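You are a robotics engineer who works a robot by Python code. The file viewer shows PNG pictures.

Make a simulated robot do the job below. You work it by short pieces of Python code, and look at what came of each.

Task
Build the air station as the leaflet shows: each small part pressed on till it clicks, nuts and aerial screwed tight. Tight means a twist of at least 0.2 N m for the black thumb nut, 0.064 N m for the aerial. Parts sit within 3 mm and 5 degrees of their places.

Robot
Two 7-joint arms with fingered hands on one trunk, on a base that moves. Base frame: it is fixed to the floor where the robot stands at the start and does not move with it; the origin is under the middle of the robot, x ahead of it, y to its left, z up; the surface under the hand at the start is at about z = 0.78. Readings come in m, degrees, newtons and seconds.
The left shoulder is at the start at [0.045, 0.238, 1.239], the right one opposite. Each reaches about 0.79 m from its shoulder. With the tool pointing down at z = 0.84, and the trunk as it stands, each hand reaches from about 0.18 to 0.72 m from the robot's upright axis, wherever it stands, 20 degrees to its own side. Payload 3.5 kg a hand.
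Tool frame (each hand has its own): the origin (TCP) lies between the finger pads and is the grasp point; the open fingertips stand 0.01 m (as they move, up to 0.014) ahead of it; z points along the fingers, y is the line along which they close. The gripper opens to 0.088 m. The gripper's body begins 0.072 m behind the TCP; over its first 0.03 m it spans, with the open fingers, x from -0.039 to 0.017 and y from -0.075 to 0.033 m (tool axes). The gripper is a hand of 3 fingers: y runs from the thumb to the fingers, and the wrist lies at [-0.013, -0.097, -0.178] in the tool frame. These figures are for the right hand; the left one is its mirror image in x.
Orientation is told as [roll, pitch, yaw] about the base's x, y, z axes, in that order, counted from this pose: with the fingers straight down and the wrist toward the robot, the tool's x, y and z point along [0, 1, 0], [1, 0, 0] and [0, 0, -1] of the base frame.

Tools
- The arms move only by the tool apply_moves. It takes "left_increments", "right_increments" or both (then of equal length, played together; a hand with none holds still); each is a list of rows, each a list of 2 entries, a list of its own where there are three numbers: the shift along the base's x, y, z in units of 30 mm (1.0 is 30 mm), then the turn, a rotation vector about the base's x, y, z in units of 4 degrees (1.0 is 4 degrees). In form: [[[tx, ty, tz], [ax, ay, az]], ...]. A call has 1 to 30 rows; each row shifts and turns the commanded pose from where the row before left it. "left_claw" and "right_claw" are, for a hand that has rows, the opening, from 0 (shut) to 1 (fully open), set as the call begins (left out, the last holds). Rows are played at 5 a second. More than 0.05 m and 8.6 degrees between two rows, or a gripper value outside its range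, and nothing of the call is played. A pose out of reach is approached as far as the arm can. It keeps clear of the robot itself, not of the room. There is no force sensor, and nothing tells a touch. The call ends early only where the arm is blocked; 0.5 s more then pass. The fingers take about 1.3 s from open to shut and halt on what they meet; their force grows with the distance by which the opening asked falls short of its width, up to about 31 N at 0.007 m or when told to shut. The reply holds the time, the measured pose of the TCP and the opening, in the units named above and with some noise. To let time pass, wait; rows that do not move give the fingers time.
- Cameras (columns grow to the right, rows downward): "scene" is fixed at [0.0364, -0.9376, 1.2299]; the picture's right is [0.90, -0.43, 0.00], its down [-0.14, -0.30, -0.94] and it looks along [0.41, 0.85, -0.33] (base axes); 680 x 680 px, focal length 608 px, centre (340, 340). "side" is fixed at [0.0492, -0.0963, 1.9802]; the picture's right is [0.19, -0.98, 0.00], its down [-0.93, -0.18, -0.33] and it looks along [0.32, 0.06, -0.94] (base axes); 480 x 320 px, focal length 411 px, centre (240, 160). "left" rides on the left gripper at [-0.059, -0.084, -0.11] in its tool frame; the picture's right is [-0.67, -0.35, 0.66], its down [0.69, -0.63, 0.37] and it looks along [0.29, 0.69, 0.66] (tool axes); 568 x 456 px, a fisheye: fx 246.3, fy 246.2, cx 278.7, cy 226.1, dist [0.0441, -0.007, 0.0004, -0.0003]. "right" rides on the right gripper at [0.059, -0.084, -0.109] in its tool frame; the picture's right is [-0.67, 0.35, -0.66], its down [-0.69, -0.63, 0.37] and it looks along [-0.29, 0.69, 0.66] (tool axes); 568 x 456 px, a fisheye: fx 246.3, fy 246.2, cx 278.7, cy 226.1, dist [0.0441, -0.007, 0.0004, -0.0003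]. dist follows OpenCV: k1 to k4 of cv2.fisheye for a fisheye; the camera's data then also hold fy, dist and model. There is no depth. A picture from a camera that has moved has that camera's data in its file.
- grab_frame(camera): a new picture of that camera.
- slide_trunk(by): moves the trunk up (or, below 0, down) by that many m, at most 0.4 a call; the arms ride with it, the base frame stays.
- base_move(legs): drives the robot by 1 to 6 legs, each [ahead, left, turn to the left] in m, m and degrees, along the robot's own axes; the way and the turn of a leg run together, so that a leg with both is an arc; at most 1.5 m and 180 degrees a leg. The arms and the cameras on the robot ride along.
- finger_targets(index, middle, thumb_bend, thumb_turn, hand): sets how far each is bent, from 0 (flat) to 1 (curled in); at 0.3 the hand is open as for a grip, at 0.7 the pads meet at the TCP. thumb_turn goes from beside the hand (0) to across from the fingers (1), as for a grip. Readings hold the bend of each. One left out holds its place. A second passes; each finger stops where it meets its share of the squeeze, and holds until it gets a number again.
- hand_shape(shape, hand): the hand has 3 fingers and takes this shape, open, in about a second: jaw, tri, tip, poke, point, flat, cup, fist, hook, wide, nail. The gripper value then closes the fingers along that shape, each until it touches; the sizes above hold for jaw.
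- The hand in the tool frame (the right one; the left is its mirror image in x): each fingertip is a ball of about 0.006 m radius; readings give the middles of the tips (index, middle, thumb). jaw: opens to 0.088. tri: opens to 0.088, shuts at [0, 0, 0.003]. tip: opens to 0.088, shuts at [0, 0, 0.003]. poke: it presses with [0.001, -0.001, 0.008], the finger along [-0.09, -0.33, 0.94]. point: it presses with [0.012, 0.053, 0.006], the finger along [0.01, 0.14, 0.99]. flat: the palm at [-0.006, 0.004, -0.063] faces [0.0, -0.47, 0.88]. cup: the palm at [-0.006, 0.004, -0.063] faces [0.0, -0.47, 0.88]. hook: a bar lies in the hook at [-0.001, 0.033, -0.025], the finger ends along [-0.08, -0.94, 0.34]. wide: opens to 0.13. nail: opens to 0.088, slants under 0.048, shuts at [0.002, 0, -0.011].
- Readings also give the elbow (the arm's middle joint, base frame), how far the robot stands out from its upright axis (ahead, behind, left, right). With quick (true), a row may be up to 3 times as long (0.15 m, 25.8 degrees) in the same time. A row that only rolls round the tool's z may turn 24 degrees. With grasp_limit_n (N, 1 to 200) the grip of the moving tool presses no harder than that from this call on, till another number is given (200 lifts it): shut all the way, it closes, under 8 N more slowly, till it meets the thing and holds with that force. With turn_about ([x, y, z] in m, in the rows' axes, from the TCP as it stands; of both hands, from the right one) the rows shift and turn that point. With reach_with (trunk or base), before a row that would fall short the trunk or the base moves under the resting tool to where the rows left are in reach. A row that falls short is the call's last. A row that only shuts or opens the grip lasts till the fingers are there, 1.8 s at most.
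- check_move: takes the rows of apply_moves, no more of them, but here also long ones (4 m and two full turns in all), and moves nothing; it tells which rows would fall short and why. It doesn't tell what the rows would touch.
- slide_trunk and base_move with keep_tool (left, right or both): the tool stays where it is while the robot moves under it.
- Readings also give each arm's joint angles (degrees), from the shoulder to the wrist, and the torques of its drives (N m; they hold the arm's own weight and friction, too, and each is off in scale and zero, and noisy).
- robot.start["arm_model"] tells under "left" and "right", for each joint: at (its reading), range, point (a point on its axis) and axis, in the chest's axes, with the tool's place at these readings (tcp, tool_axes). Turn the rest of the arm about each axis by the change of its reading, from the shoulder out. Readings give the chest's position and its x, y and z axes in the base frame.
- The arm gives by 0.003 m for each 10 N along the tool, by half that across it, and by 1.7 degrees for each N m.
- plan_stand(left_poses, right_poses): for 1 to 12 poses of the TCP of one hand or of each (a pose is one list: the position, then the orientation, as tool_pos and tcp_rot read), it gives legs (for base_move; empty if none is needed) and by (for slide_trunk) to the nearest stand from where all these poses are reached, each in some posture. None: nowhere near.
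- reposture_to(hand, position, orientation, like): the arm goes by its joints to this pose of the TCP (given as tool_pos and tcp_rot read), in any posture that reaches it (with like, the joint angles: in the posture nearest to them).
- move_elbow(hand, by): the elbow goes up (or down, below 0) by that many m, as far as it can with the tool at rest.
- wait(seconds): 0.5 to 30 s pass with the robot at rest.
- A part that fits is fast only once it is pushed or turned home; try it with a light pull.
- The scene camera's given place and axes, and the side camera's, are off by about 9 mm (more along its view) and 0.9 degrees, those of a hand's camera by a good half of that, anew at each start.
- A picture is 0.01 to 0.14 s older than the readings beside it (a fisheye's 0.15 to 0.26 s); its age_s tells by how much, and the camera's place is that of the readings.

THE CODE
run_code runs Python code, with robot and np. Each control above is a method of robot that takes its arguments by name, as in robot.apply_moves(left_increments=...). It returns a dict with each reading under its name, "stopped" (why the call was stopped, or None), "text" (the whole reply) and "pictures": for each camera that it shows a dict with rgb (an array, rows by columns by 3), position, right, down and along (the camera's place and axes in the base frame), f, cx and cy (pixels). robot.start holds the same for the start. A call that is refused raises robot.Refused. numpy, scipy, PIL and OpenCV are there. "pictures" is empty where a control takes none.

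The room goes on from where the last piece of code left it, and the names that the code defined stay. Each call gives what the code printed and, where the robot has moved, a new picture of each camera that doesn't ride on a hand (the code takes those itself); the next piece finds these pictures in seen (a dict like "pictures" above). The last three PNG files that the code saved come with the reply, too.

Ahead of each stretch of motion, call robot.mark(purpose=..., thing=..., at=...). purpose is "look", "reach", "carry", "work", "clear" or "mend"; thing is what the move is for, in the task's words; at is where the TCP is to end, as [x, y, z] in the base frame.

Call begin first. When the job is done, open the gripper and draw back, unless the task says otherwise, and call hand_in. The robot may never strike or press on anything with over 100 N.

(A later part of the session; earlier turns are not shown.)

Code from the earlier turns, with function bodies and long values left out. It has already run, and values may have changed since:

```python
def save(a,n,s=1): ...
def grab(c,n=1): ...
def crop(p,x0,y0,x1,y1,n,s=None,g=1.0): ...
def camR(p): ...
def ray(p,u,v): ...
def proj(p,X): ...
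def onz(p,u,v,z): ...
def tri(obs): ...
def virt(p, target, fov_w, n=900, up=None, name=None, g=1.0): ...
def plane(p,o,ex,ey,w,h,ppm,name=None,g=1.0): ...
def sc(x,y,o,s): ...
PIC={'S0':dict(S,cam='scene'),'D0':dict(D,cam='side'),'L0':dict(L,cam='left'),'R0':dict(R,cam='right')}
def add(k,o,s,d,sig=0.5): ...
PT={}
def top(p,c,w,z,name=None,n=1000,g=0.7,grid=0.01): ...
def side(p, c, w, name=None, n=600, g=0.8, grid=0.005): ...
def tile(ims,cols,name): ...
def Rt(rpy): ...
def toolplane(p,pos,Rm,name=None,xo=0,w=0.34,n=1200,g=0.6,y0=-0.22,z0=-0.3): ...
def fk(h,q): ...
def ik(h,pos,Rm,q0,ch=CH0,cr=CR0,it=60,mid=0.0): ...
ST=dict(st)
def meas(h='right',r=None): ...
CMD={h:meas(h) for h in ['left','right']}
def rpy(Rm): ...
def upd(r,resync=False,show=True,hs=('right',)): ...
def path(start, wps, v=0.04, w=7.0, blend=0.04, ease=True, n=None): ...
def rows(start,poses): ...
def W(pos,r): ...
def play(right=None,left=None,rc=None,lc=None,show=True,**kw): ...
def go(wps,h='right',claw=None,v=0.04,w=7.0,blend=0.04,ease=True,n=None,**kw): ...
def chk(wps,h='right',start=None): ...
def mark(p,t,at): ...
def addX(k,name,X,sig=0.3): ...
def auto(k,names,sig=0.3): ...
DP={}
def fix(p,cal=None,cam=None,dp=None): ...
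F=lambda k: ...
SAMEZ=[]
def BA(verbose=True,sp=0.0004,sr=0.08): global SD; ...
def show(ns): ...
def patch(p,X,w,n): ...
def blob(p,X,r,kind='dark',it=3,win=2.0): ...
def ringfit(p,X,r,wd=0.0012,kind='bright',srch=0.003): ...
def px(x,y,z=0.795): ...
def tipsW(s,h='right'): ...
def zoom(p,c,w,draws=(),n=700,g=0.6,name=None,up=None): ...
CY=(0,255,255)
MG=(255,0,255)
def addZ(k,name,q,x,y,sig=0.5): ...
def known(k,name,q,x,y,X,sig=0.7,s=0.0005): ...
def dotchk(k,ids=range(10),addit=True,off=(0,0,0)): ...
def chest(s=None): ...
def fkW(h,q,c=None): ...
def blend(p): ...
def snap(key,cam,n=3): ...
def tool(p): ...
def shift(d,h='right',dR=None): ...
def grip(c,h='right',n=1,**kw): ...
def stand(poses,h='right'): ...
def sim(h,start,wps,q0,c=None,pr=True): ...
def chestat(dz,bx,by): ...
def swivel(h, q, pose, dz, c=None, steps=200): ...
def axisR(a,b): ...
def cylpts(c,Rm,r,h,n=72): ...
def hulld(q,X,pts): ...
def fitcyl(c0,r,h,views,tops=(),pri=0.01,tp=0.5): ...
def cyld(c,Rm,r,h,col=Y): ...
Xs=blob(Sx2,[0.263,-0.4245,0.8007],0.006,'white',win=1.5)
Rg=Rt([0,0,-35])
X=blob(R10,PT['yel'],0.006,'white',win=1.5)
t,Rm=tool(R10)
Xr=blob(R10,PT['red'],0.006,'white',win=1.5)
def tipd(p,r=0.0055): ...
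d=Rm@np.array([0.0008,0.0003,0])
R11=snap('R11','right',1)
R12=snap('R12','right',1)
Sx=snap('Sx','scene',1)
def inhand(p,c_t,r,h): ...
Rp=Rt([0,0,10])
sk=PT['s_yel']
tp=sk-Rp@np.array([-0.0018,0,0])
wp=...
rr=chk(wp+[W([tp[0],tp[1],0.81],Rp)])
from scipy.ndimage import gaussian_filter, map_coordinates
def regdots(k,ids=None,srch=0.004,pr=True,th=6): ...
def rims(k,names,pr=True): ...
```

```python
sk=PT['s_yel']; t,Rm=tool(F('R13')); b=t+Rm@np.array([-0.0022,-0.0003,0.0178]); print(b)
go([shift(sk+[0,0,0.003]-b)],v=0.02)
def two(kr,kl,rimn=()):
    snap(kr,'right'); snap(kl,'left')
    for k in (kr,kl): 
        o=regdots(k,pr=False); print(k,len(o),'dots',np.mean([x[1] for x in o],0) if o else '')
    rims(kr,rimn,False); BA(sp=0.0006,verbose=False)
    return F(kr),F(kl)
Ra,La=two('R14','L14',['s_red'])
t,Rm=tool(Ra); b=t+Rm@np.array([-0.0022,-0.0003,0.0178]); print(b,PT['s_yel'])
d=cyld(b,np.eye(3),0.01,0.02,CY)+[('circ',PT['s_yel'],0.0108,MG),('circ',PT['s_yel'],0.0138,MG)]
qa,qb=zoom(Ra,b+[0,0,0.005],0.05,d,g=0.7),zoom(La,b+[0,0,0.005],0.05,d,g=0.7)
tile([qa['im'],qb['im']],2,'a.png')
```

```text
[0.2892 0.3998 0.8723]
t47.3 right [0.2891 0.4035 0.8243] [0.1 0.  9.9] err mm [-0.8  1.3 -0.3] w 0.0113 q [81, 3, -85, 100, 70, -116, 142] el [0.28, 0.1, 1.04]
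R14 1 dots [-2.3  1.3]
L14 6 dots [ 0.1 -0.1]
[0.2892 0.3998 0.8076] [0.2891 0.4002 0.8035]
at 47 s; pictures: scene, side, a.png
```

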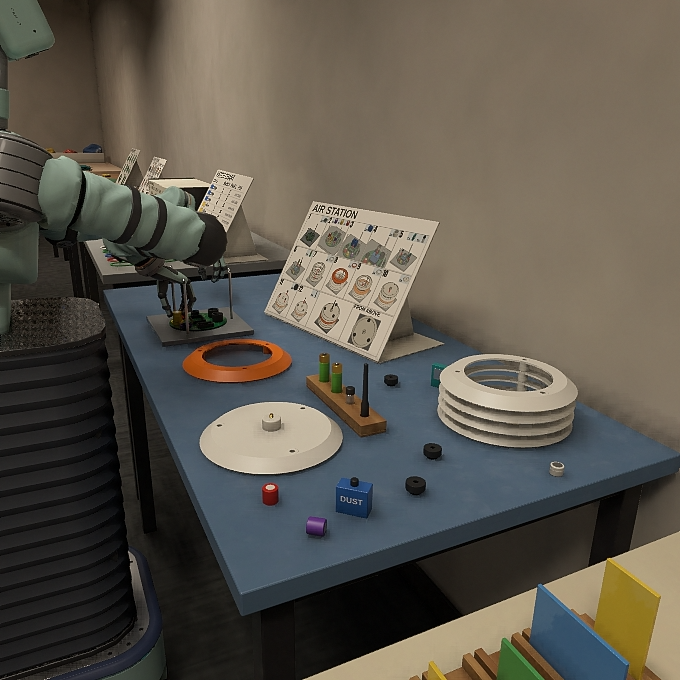

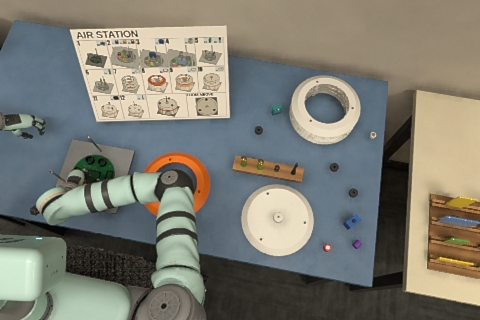

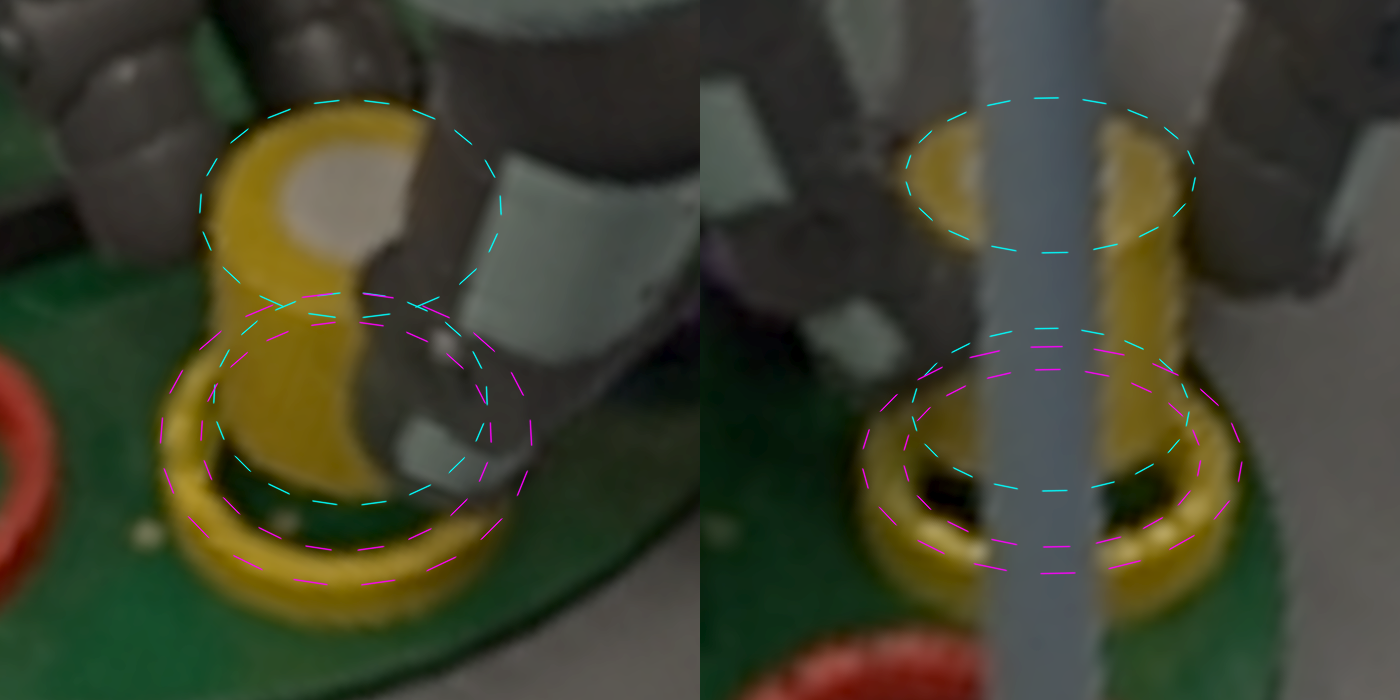

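```python
def force(s0,s1,h='right'):
    c=chest(s1); p,Rc,pts,axs=fk(h,s1[h+'_joint angles']); J=np.cross(axs,p-pts)@c[1].T
    dt=np.array(s1[h+'_joint torques'])-np.array(s0[h+'_joint torques'])
    return -np.linalg.lstsq(J,dt,rcond=None)[0]
s_h=dict(ST); print(ST['right_bend'],ST['right_joint torques'])
mark('work','yellow gas sensor',CMD['right'][0]-[0,0,0.012])
go([shift([0,0.0002,-0.0105])],v=0.004,ease=False); print(ST['right_bend'],ST['right_joint torques'],force(s_h,ST))
snap('R15','right'); La=snap('L15','left'); DP['L15']=DP['L14'].copy(); La=F('L15'); Ra=F('R15')
def ringd(n,r0=0.0108,r1=0.0138): return [('circ',PT[n],r0,MG),('circ',PT[n],r1,MG)]
b=PT['s_yel']-[0,0,0.006]; d=cyld(b,np.eye(3),0.01,0.02,CY)+ringd('s_yel')
tile([zoom(Ra,b+[0,0,0.01],0.05,d,g=0.7)['im'],zoom(La,b+[0,0,0.01],0.05,d,g=0.7)['im']],2,'a.png')
```

```text
[0.64, 0.63, 0.65, 1.0] [9.78, 0.53, 4.03, 1.92, -0.35, -0.28, 0.05]
t48.2 right [0.2877 0.4026 0.815 ] [0.2 0.  9.9] err mm [-2.2  0.2  0.9] w 0.0112 q [80, 3, -86, 98, 68, -114, 141] el [0.28, 0.1, 1.03]
[0.64, 0.63, 0.65, 1.0] [9.06, 0.46, 3.53, 1.33, -0.15, -0.03, -0.05] [-0.9405 -1.7781  3.5352]
at 48 s; pictures: scene, side, a.png
```

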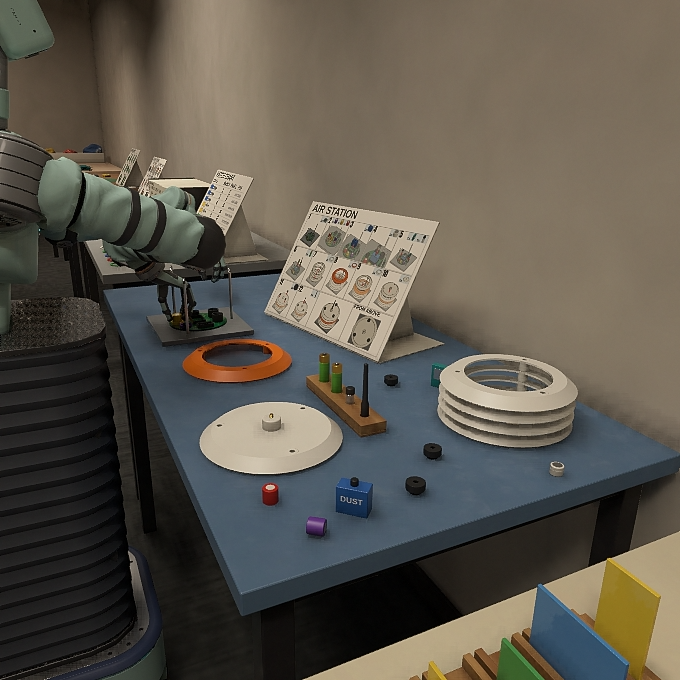

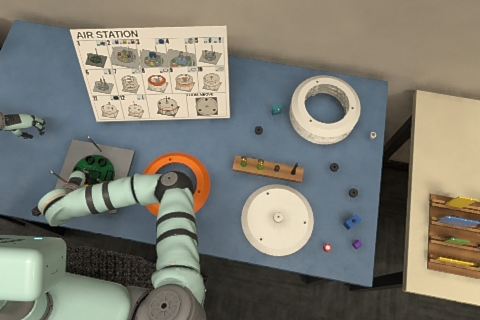

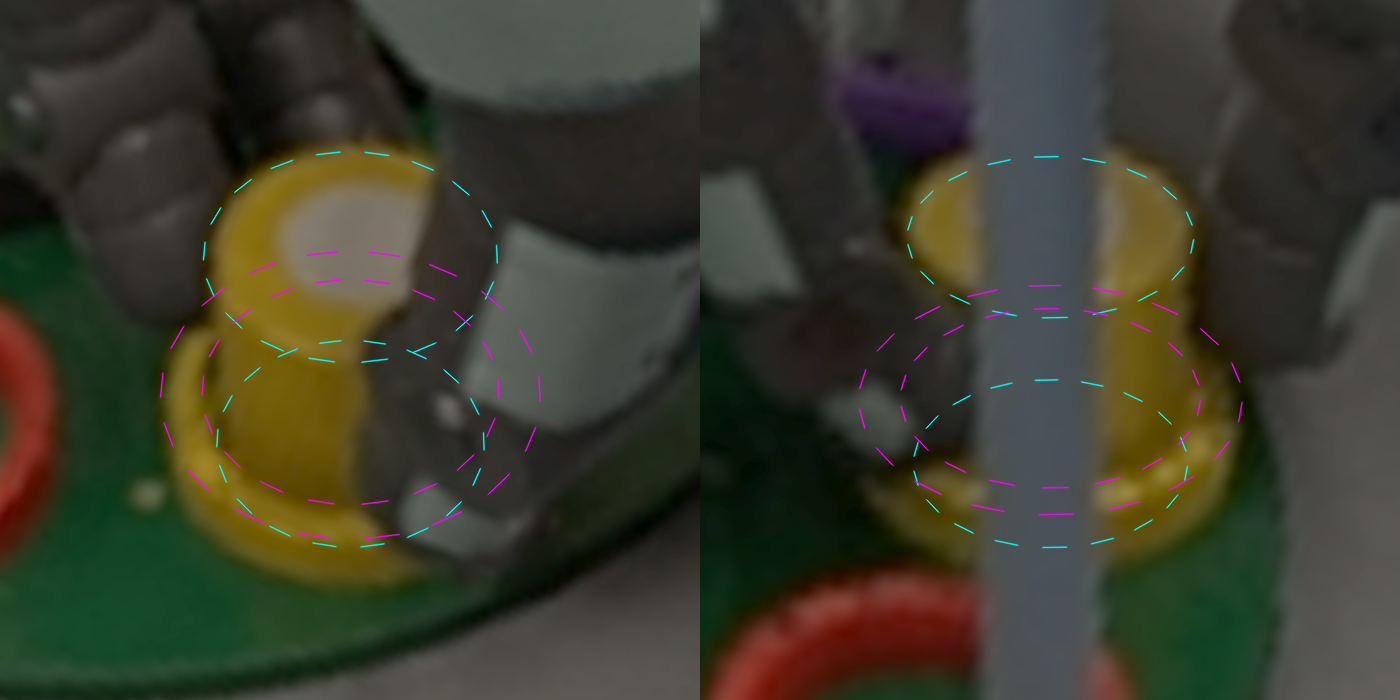

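```python
go([shift([0,0,-0.004])],v=0.002,ease=False); print(ST['right_bend'],ST['right_joint torques'],force(s_h,ST))
def lsnap(k,ref='L14'):
    snap(k,'left'); PIC[k].update({a:PIC[ref][a] for a in ['position','right','down','along']}); DP[k]=DP[ref].copy(); return F(k)
Ra=snap('R16','right'); La=lsnap('L16')
tile([zoom(Ra,b+[0,0,0.01],0.05,d,g=0.7)['im'],zoom(La,b+[0,0,0.01],0.05,d,g=0.7)['im']],2,'a.png')
```

```text
t48.7 right [0.2885 0.4018 0.8138] [ 0.2 -0.1  9.9] err mm [-1.4 -0.6  3.7] w 0.0118 q [80, 3, -86, 98, 68, -114, 141] el [0.28, 0.1, 1.03]
[0.64, 0.64, 0.65, 1.0] [7.3, -0.24, 2.34, 1.21, 0.4, 0.49, -0.09] [-0.0575 -3.2985  8.8065]
at 49 s; pictures: scene, side, a.png
```

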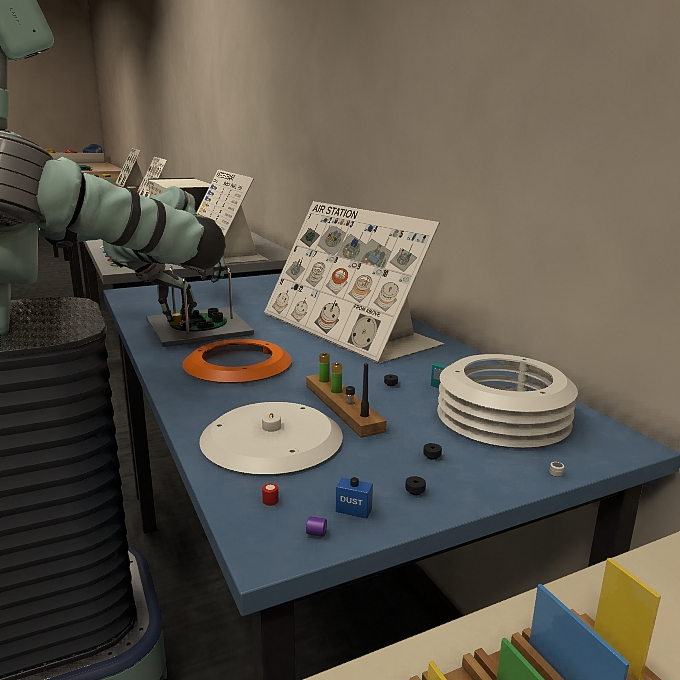

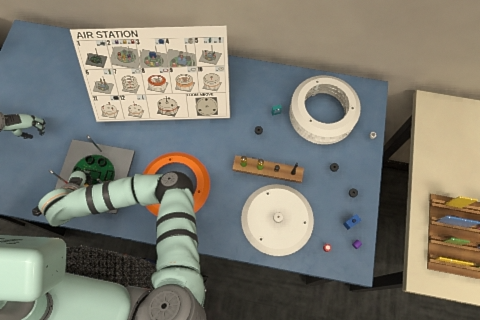

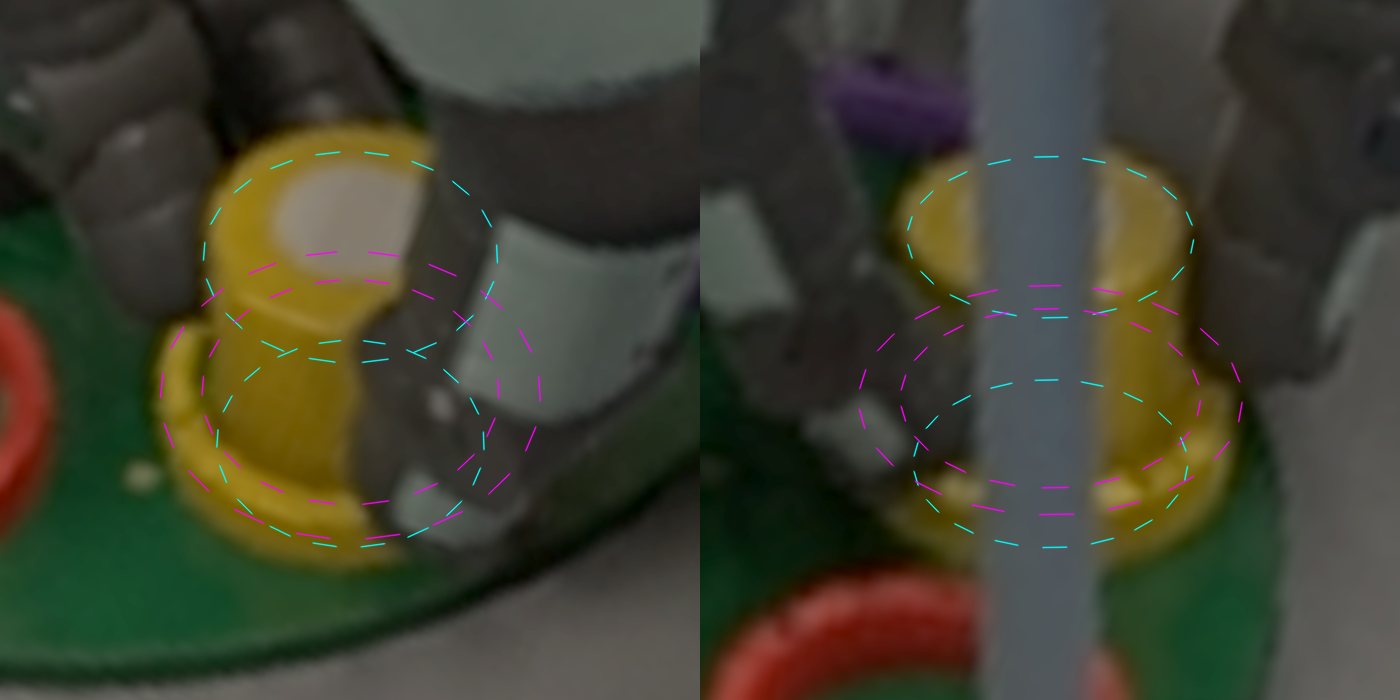

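```python
go([shift([0,0,-0.004])],v=0.002,ease=False); print(ST['right_bend'],ST['right_joint torques'],force(s_h,ST))
Ra=snap('R17','right'); La=lsnap('L17')
tile([zoom(Ra,b+[0,0,0.01],0.05,d,g=0.7)['im'],zoom(La,b+[0,0,0.01],0.05,d,g=0.7)['im']],2,'a.png')
```

```text
t49.4 right [0.2898 0.4028 0.8116] [ 0.1 -0.5  9.9] err mm [-0.1  0.4  5.5] w 0.0126 q [80, 3, -86, 98, 68, -114, 141] el [0.28, 0.1, 1.03]
[0.64, 0.65, 0.65, 1.0] [5.09, -0.28, 0.14, 1.46, 1.31, 1.36, -0.12] [ 2.2908 -1.613  14.2146]
at 49 s; pictures: scene, side, a.png
```

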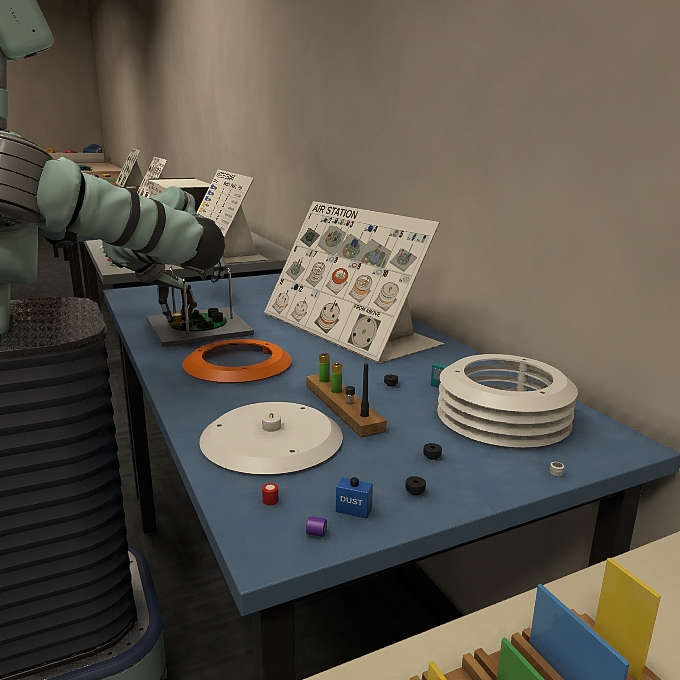

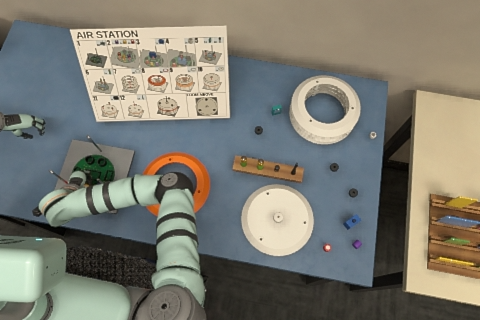

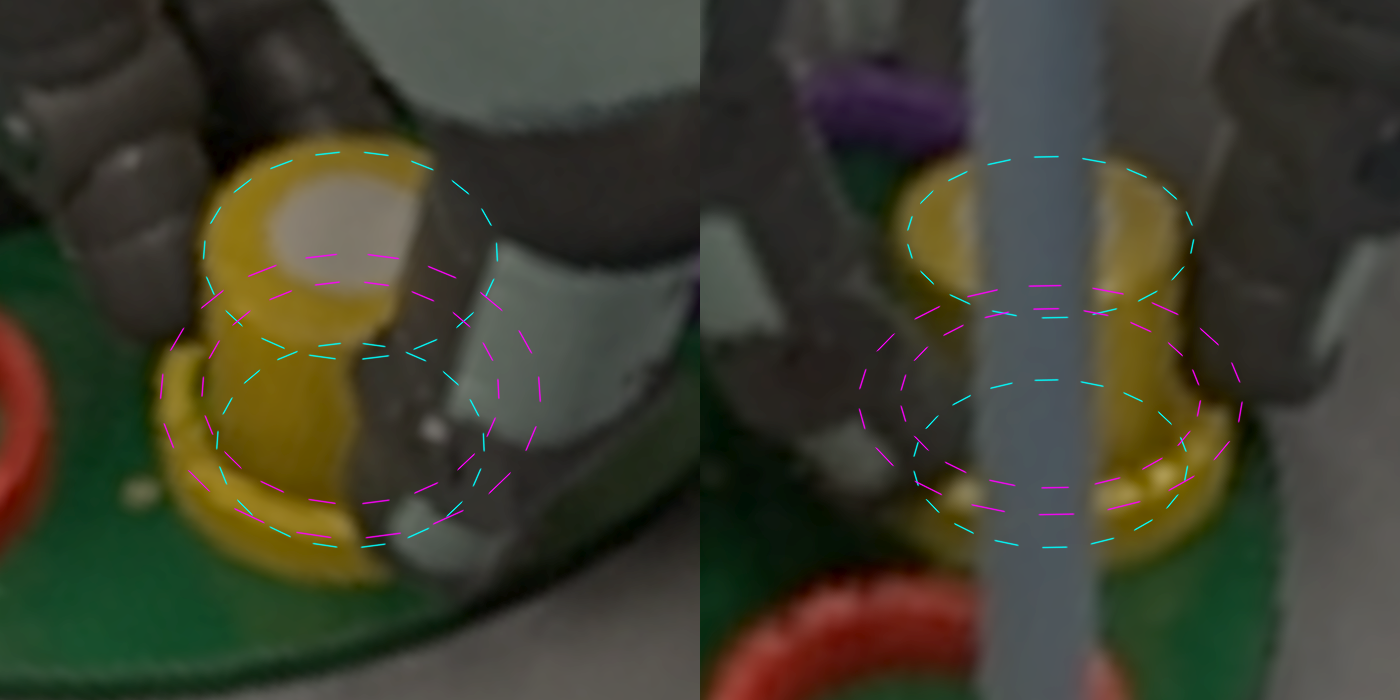

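```python
go([shift([0,0,0.009])],v=0.003,ease=False); print(ST['right_bend'],ST['right_joint torques'],force(s_h,ST))
Ra=snap('R18','right'); La=lsnap('L18')
tile([zoom(Ra,b+[0,0,0.01],0.05,d,g=0.7)['im'],zoom(La,b+[0,0,0.01],0.05,d,g=0.7)['im']],2,'a.png')
```

```text
t50.2 right [0.2883 0.4045 0.8161] [0.  0.1 9.9] err mm [-1.6  2.1  1. ] w 0.0113 q [80, 3, -86, 99, 69, -115, 141] el [0.28, 0.1, 1.03]
[0.64, 0.63, 0.65, 1.0] [10.21, 0.14, 4.04, 1.87, -0.27, -0.26, 0.03] [-0.0967 -0.8781 -0.1356]
at 50 s; pictures: scene, side, a.png
```

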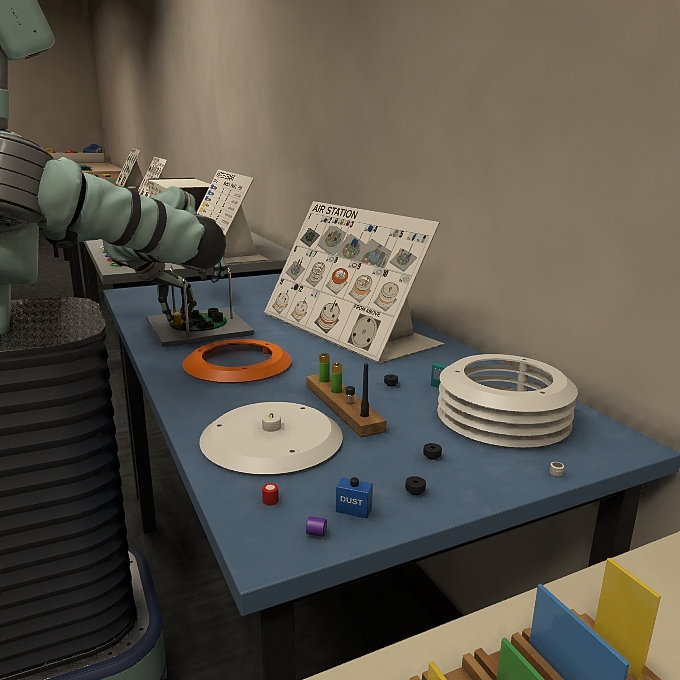

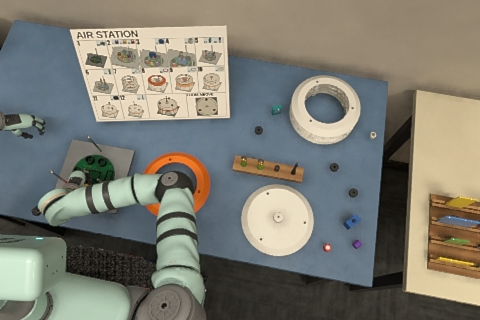

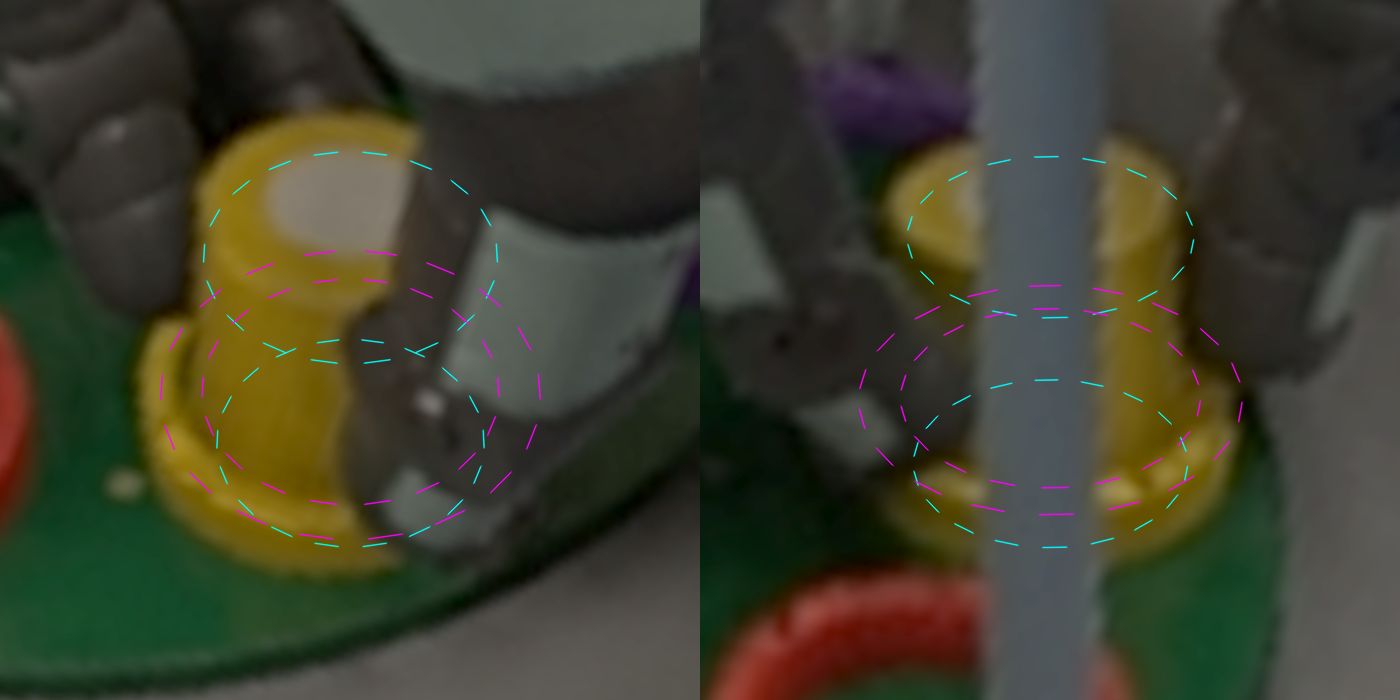

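```python
go([shift([0,-0.0003,0.005])],v=0.004,ease=False)
Ra=snap('R19','right'); La=lsnap('L19')
b2=b+[0,0,0.008]; d2=cyld(b2,np.eye(3),0.01,0.02,CY)+ringd('s_yel')
tile([zoom(Ra,b+[0,0,0.01],0.05,d2,g=0.7)['im'],zoom(La,b+[0,0,0.01],0.05,d2,g=0.7)['im']],2,'a.png')
print(CMD['right'][0],ST['right_bend'])
```

```text
t51.1 right [0.2884 0.4027 0.821 ] [0.  0.1 9.9] err mm [-1.5  0.6  0.9] w 0.0113 q [80, 3, -85, 99, 69, -115, 141] el [0.28, 0.1, 1.03]
[0.2899 0.4021 0.8201] [0.64, 0.63, 0.65, 1.0]
at 51 s; pictures: scene, side, a.png
```

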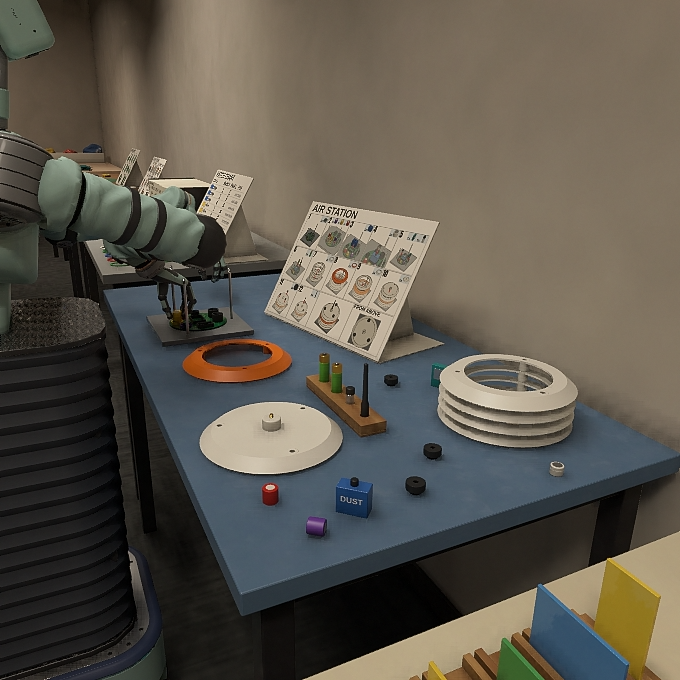

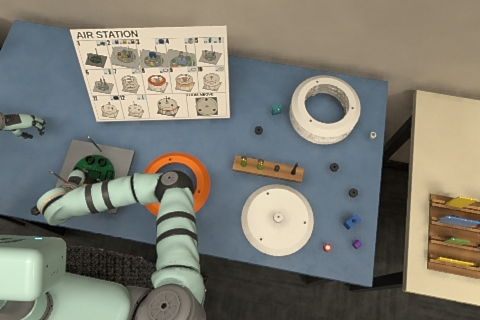

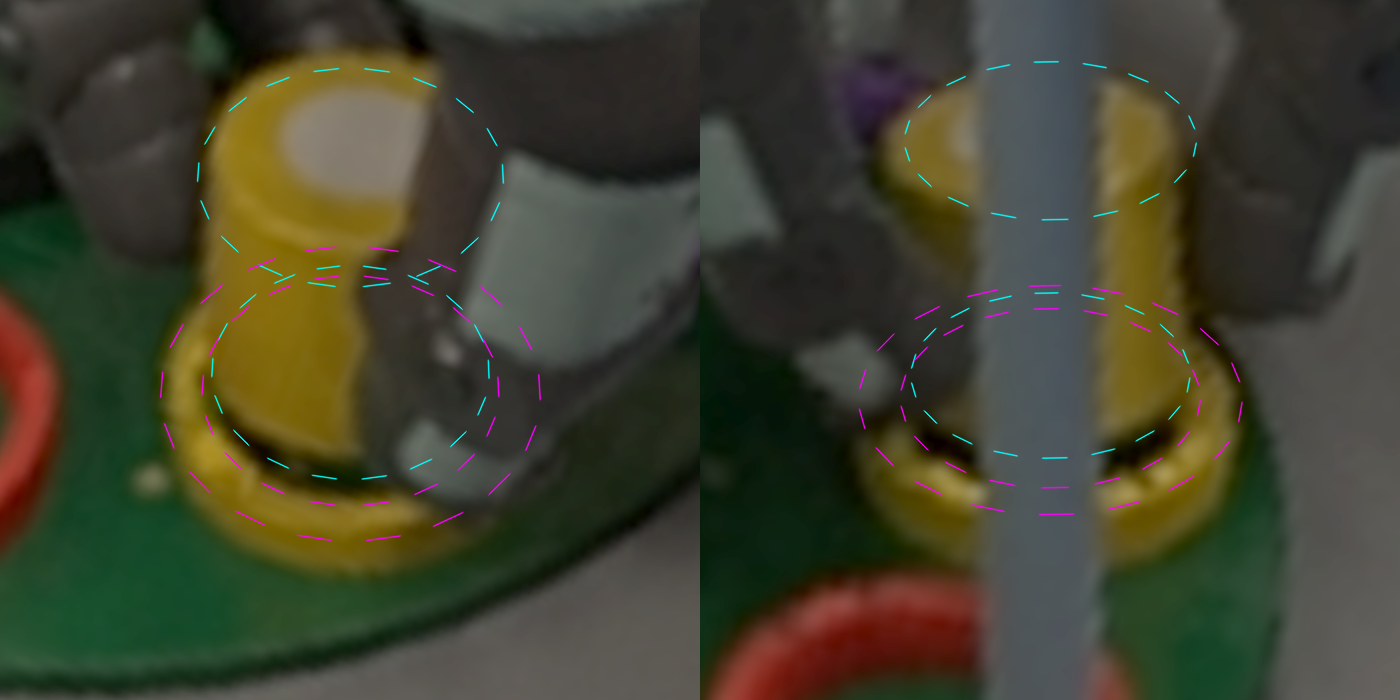

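```python
go([shift([0.0003,0,-0.0055])],v=0.004,ease=False)
grip(0.3)
La=lsnap('L20')
go([shift([0,-0.0005,0.0145])],v=0.008,ease=False)
grip(0.03); print(ST['right_fingertips'],ST['right_bend'])
Ra=snap('R21','right'); Lb=lsnap('L21'); s_h=dict(ST)
tile([zoom(La,b+[0,0,0.01],0.05,d,g=0.7)['im'],zoom(Lb,b+[0,0,0.015],0.05,d,g=0.7)['im'],zoom(Ra,b+[0,0,0.015],0.05,d,g=0.7)['im']],2,'a.png')
```

```text
t52.0 right [0.2887 0.4031 0.8159] [0.1 0.1 9.9] err mm [-1.5  1.   1.3] w 0.0113 q [80, 3, -86, 99, 68, -115, 141] el [0.28, 0.1, 1.03]
t53.3 right [0.2886 0.4029 0.8149] [0.1 0.1 9.9] err mm [-1.6  0.8  0.3] w 0.0263 q [80, 3, -86, 99, 68, -115, 141] el [0.28, 0.1, 1.03]
t54.1 right [0.2884 0.4026 0.8296] [0.  0.1 9.9] err mm [-1.8  1.   0.5] w 0.0258 q [81, 3, -84, 100, 71, -117, 142] el [0.28, 0.1, 1.04]
t55.6 right [0.2884 0.4027 0.8295] [0.1 0.1 9.9] err mm [-1.8  1.1  0.4] w 0.0051 q [81, 3, -84, 100, 71, -117, 142] el [0.28, 0.1, 1.04]
[[0.0048, 0.0036, 0.0019], [-0.0082, 0.003, 0.0013], [0.0, -0.0023, 0.0008]] [0.71, 0.72, 0.66, 1.0]
at 56 s; pictures: scene, side, a.png
```

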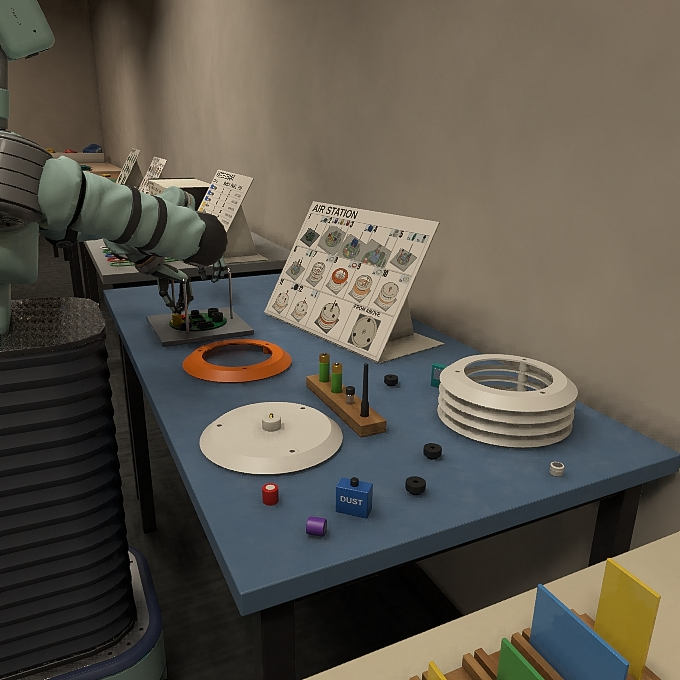

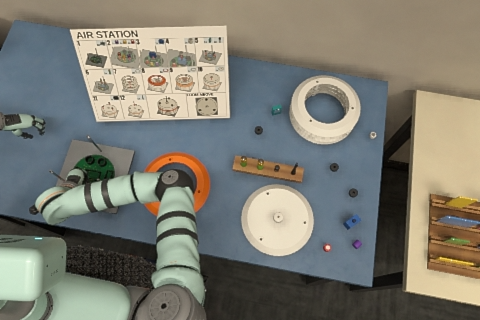

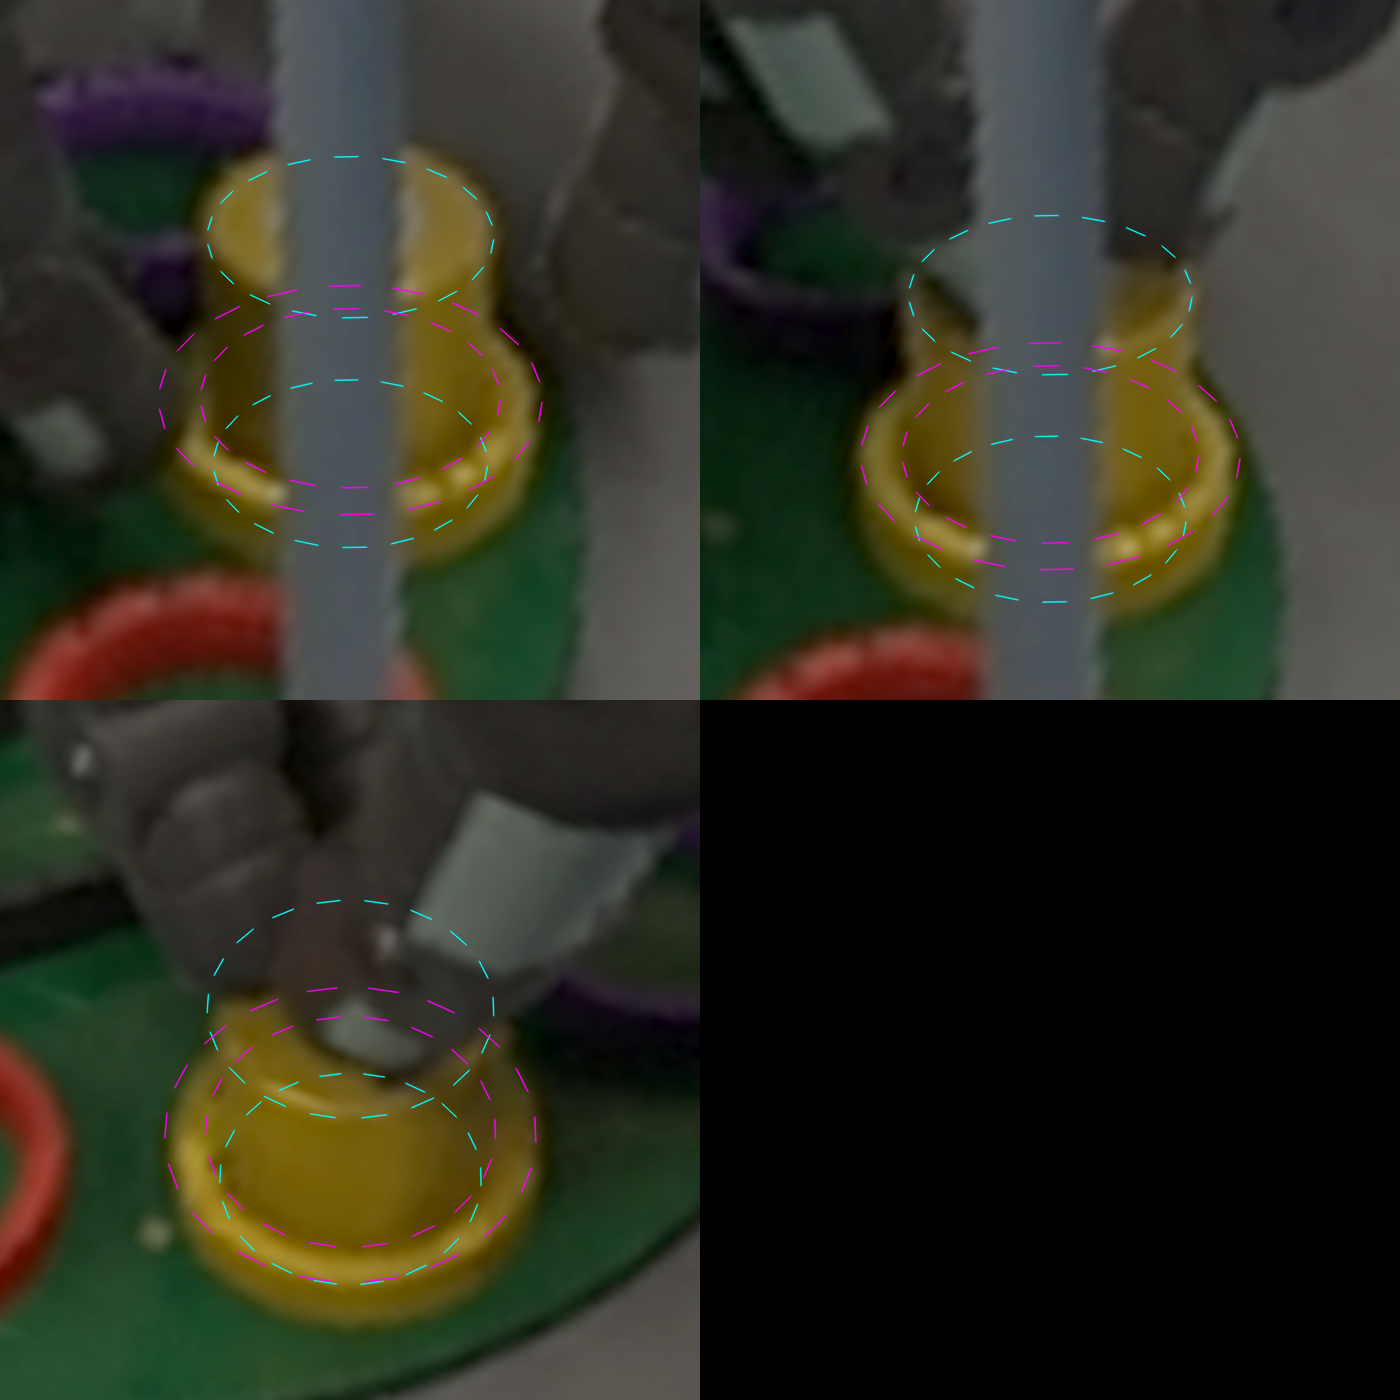

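```python
go([shift([0,0,-0.012])],v=0.003,ease=False); print(ST['right_fingertips'],ST['right_bend'],force(s_h,ST))
Ra=snap('R22','right'); La=lsnap('L22')
tile([zoom(Ra,b+[0,0,0.015],0.05,d,g=0.6)['im'],zoom(La,b+[0,0,0.015],0.05,d,g=0.6)['im']],2,'a.png')
```

```text
t56.9 right [0.2887 0.4023 0.8283] [ 0.4 -0.2 10. ] err mm [-1.5  0.7 11.2] w 0.0025 q [80, 3, -84, 99, 70, -116, 141] el [0.28, 0.1, 1.03]
[[0.0051, 0.0076, 0.0042], [-0.0105, 0.0071, 0.0032], [-0.0002, -0.0038, 0.0024]] [0.68, 0.7, 0.72, 1.0] [ 0.4425  1.4776 17.9877]
at 57 s; pictures: scene, side, a.png
```

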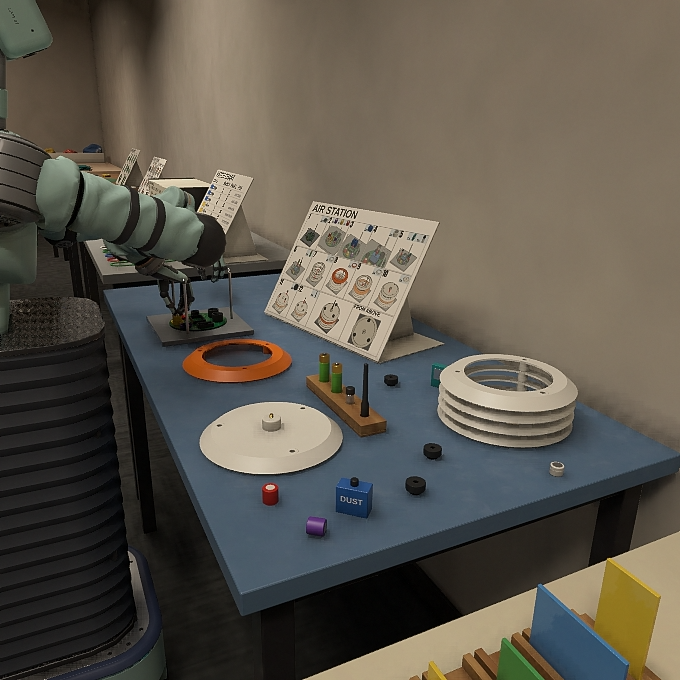

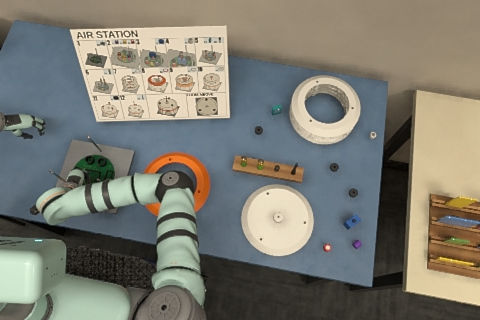

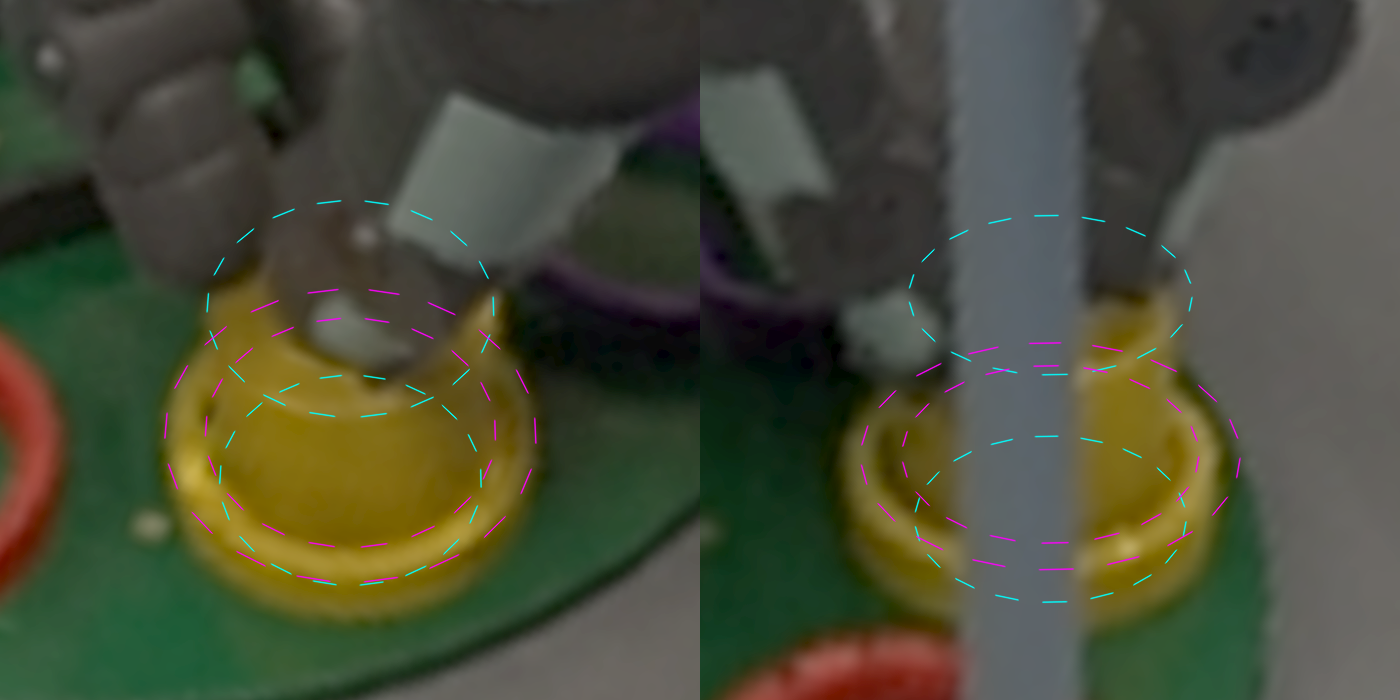

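```python
go([shift([0,0,0.014])],v=0.007,ease=False)
grip(0.33)
La=lsnap('L23'); Rb=snap('R23','right')
go([shift([0,0,-0.0155])],v=0.008,ease=False)
grip(0.175); s_h=dict(ST); print(ST['right_bend'])
Lb=lsnap('L24')
go([shift([0,0,0.003])],v=0.0015,ease=False); print(ST['right_bend'],force(s_h,ST))
Lc=lsnap('L25')
tile([zoom(x,b+[0,0,0.01],0.05,d,g=0.6)['im'] for x in (Rb,La,Lb,Lc)],2,'a.png')
```

```text
t57.8 right [0.2875 0.4018 0.8317] [0.2 0.  9.9] err mm [-2.7  0.2  0.6] w 0.0016 q [81, 3, -84, 100, 71, -117, 142] el [0.28, 0.1, 1.04]
t58.8 right [0.2878 0.4018 0.8315] [0.1 0.  9.9] err mm [-2.4  0.2  0.4] w 0.0269 q [81, 3, -84, 100, 71, -117, 142] el [0.28, 0.1, 1.03]
t59.7 right [0.2887 0.4027 0.8159] [0.1 0.  9.9] err mm [-1.5  1.1  0.3] w 0.0269 q [80, 3, -86, 99, 68, -115, 141] el [0.28, 0.1, 1.03]
t60.8 right [0.2885 0.4027 0.8159] [0.2 0.  9.9] err mm [-1.7  1.1  0.3] w 0.0149 q [80, 3, -86, 99, 68, -115, 141] el [0.28, 0.1, 1.03]
[0.63, 0.63, 0.64, 1.0]
t61.5 right [0.2892 0.4019 0.8196] [0.1 0.  9.9] err mm [-1.   0.3  1. ] w 0.0139 q [80, 3, -85, 99, 69, -116, 141] el [0.28, 0.1, 1.03]
[0.63, 0.63, 0.64, 1.0] [ 0.244   1.7744 -3.996 ]
at 62 s; pictures: scene, side, a.png
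```

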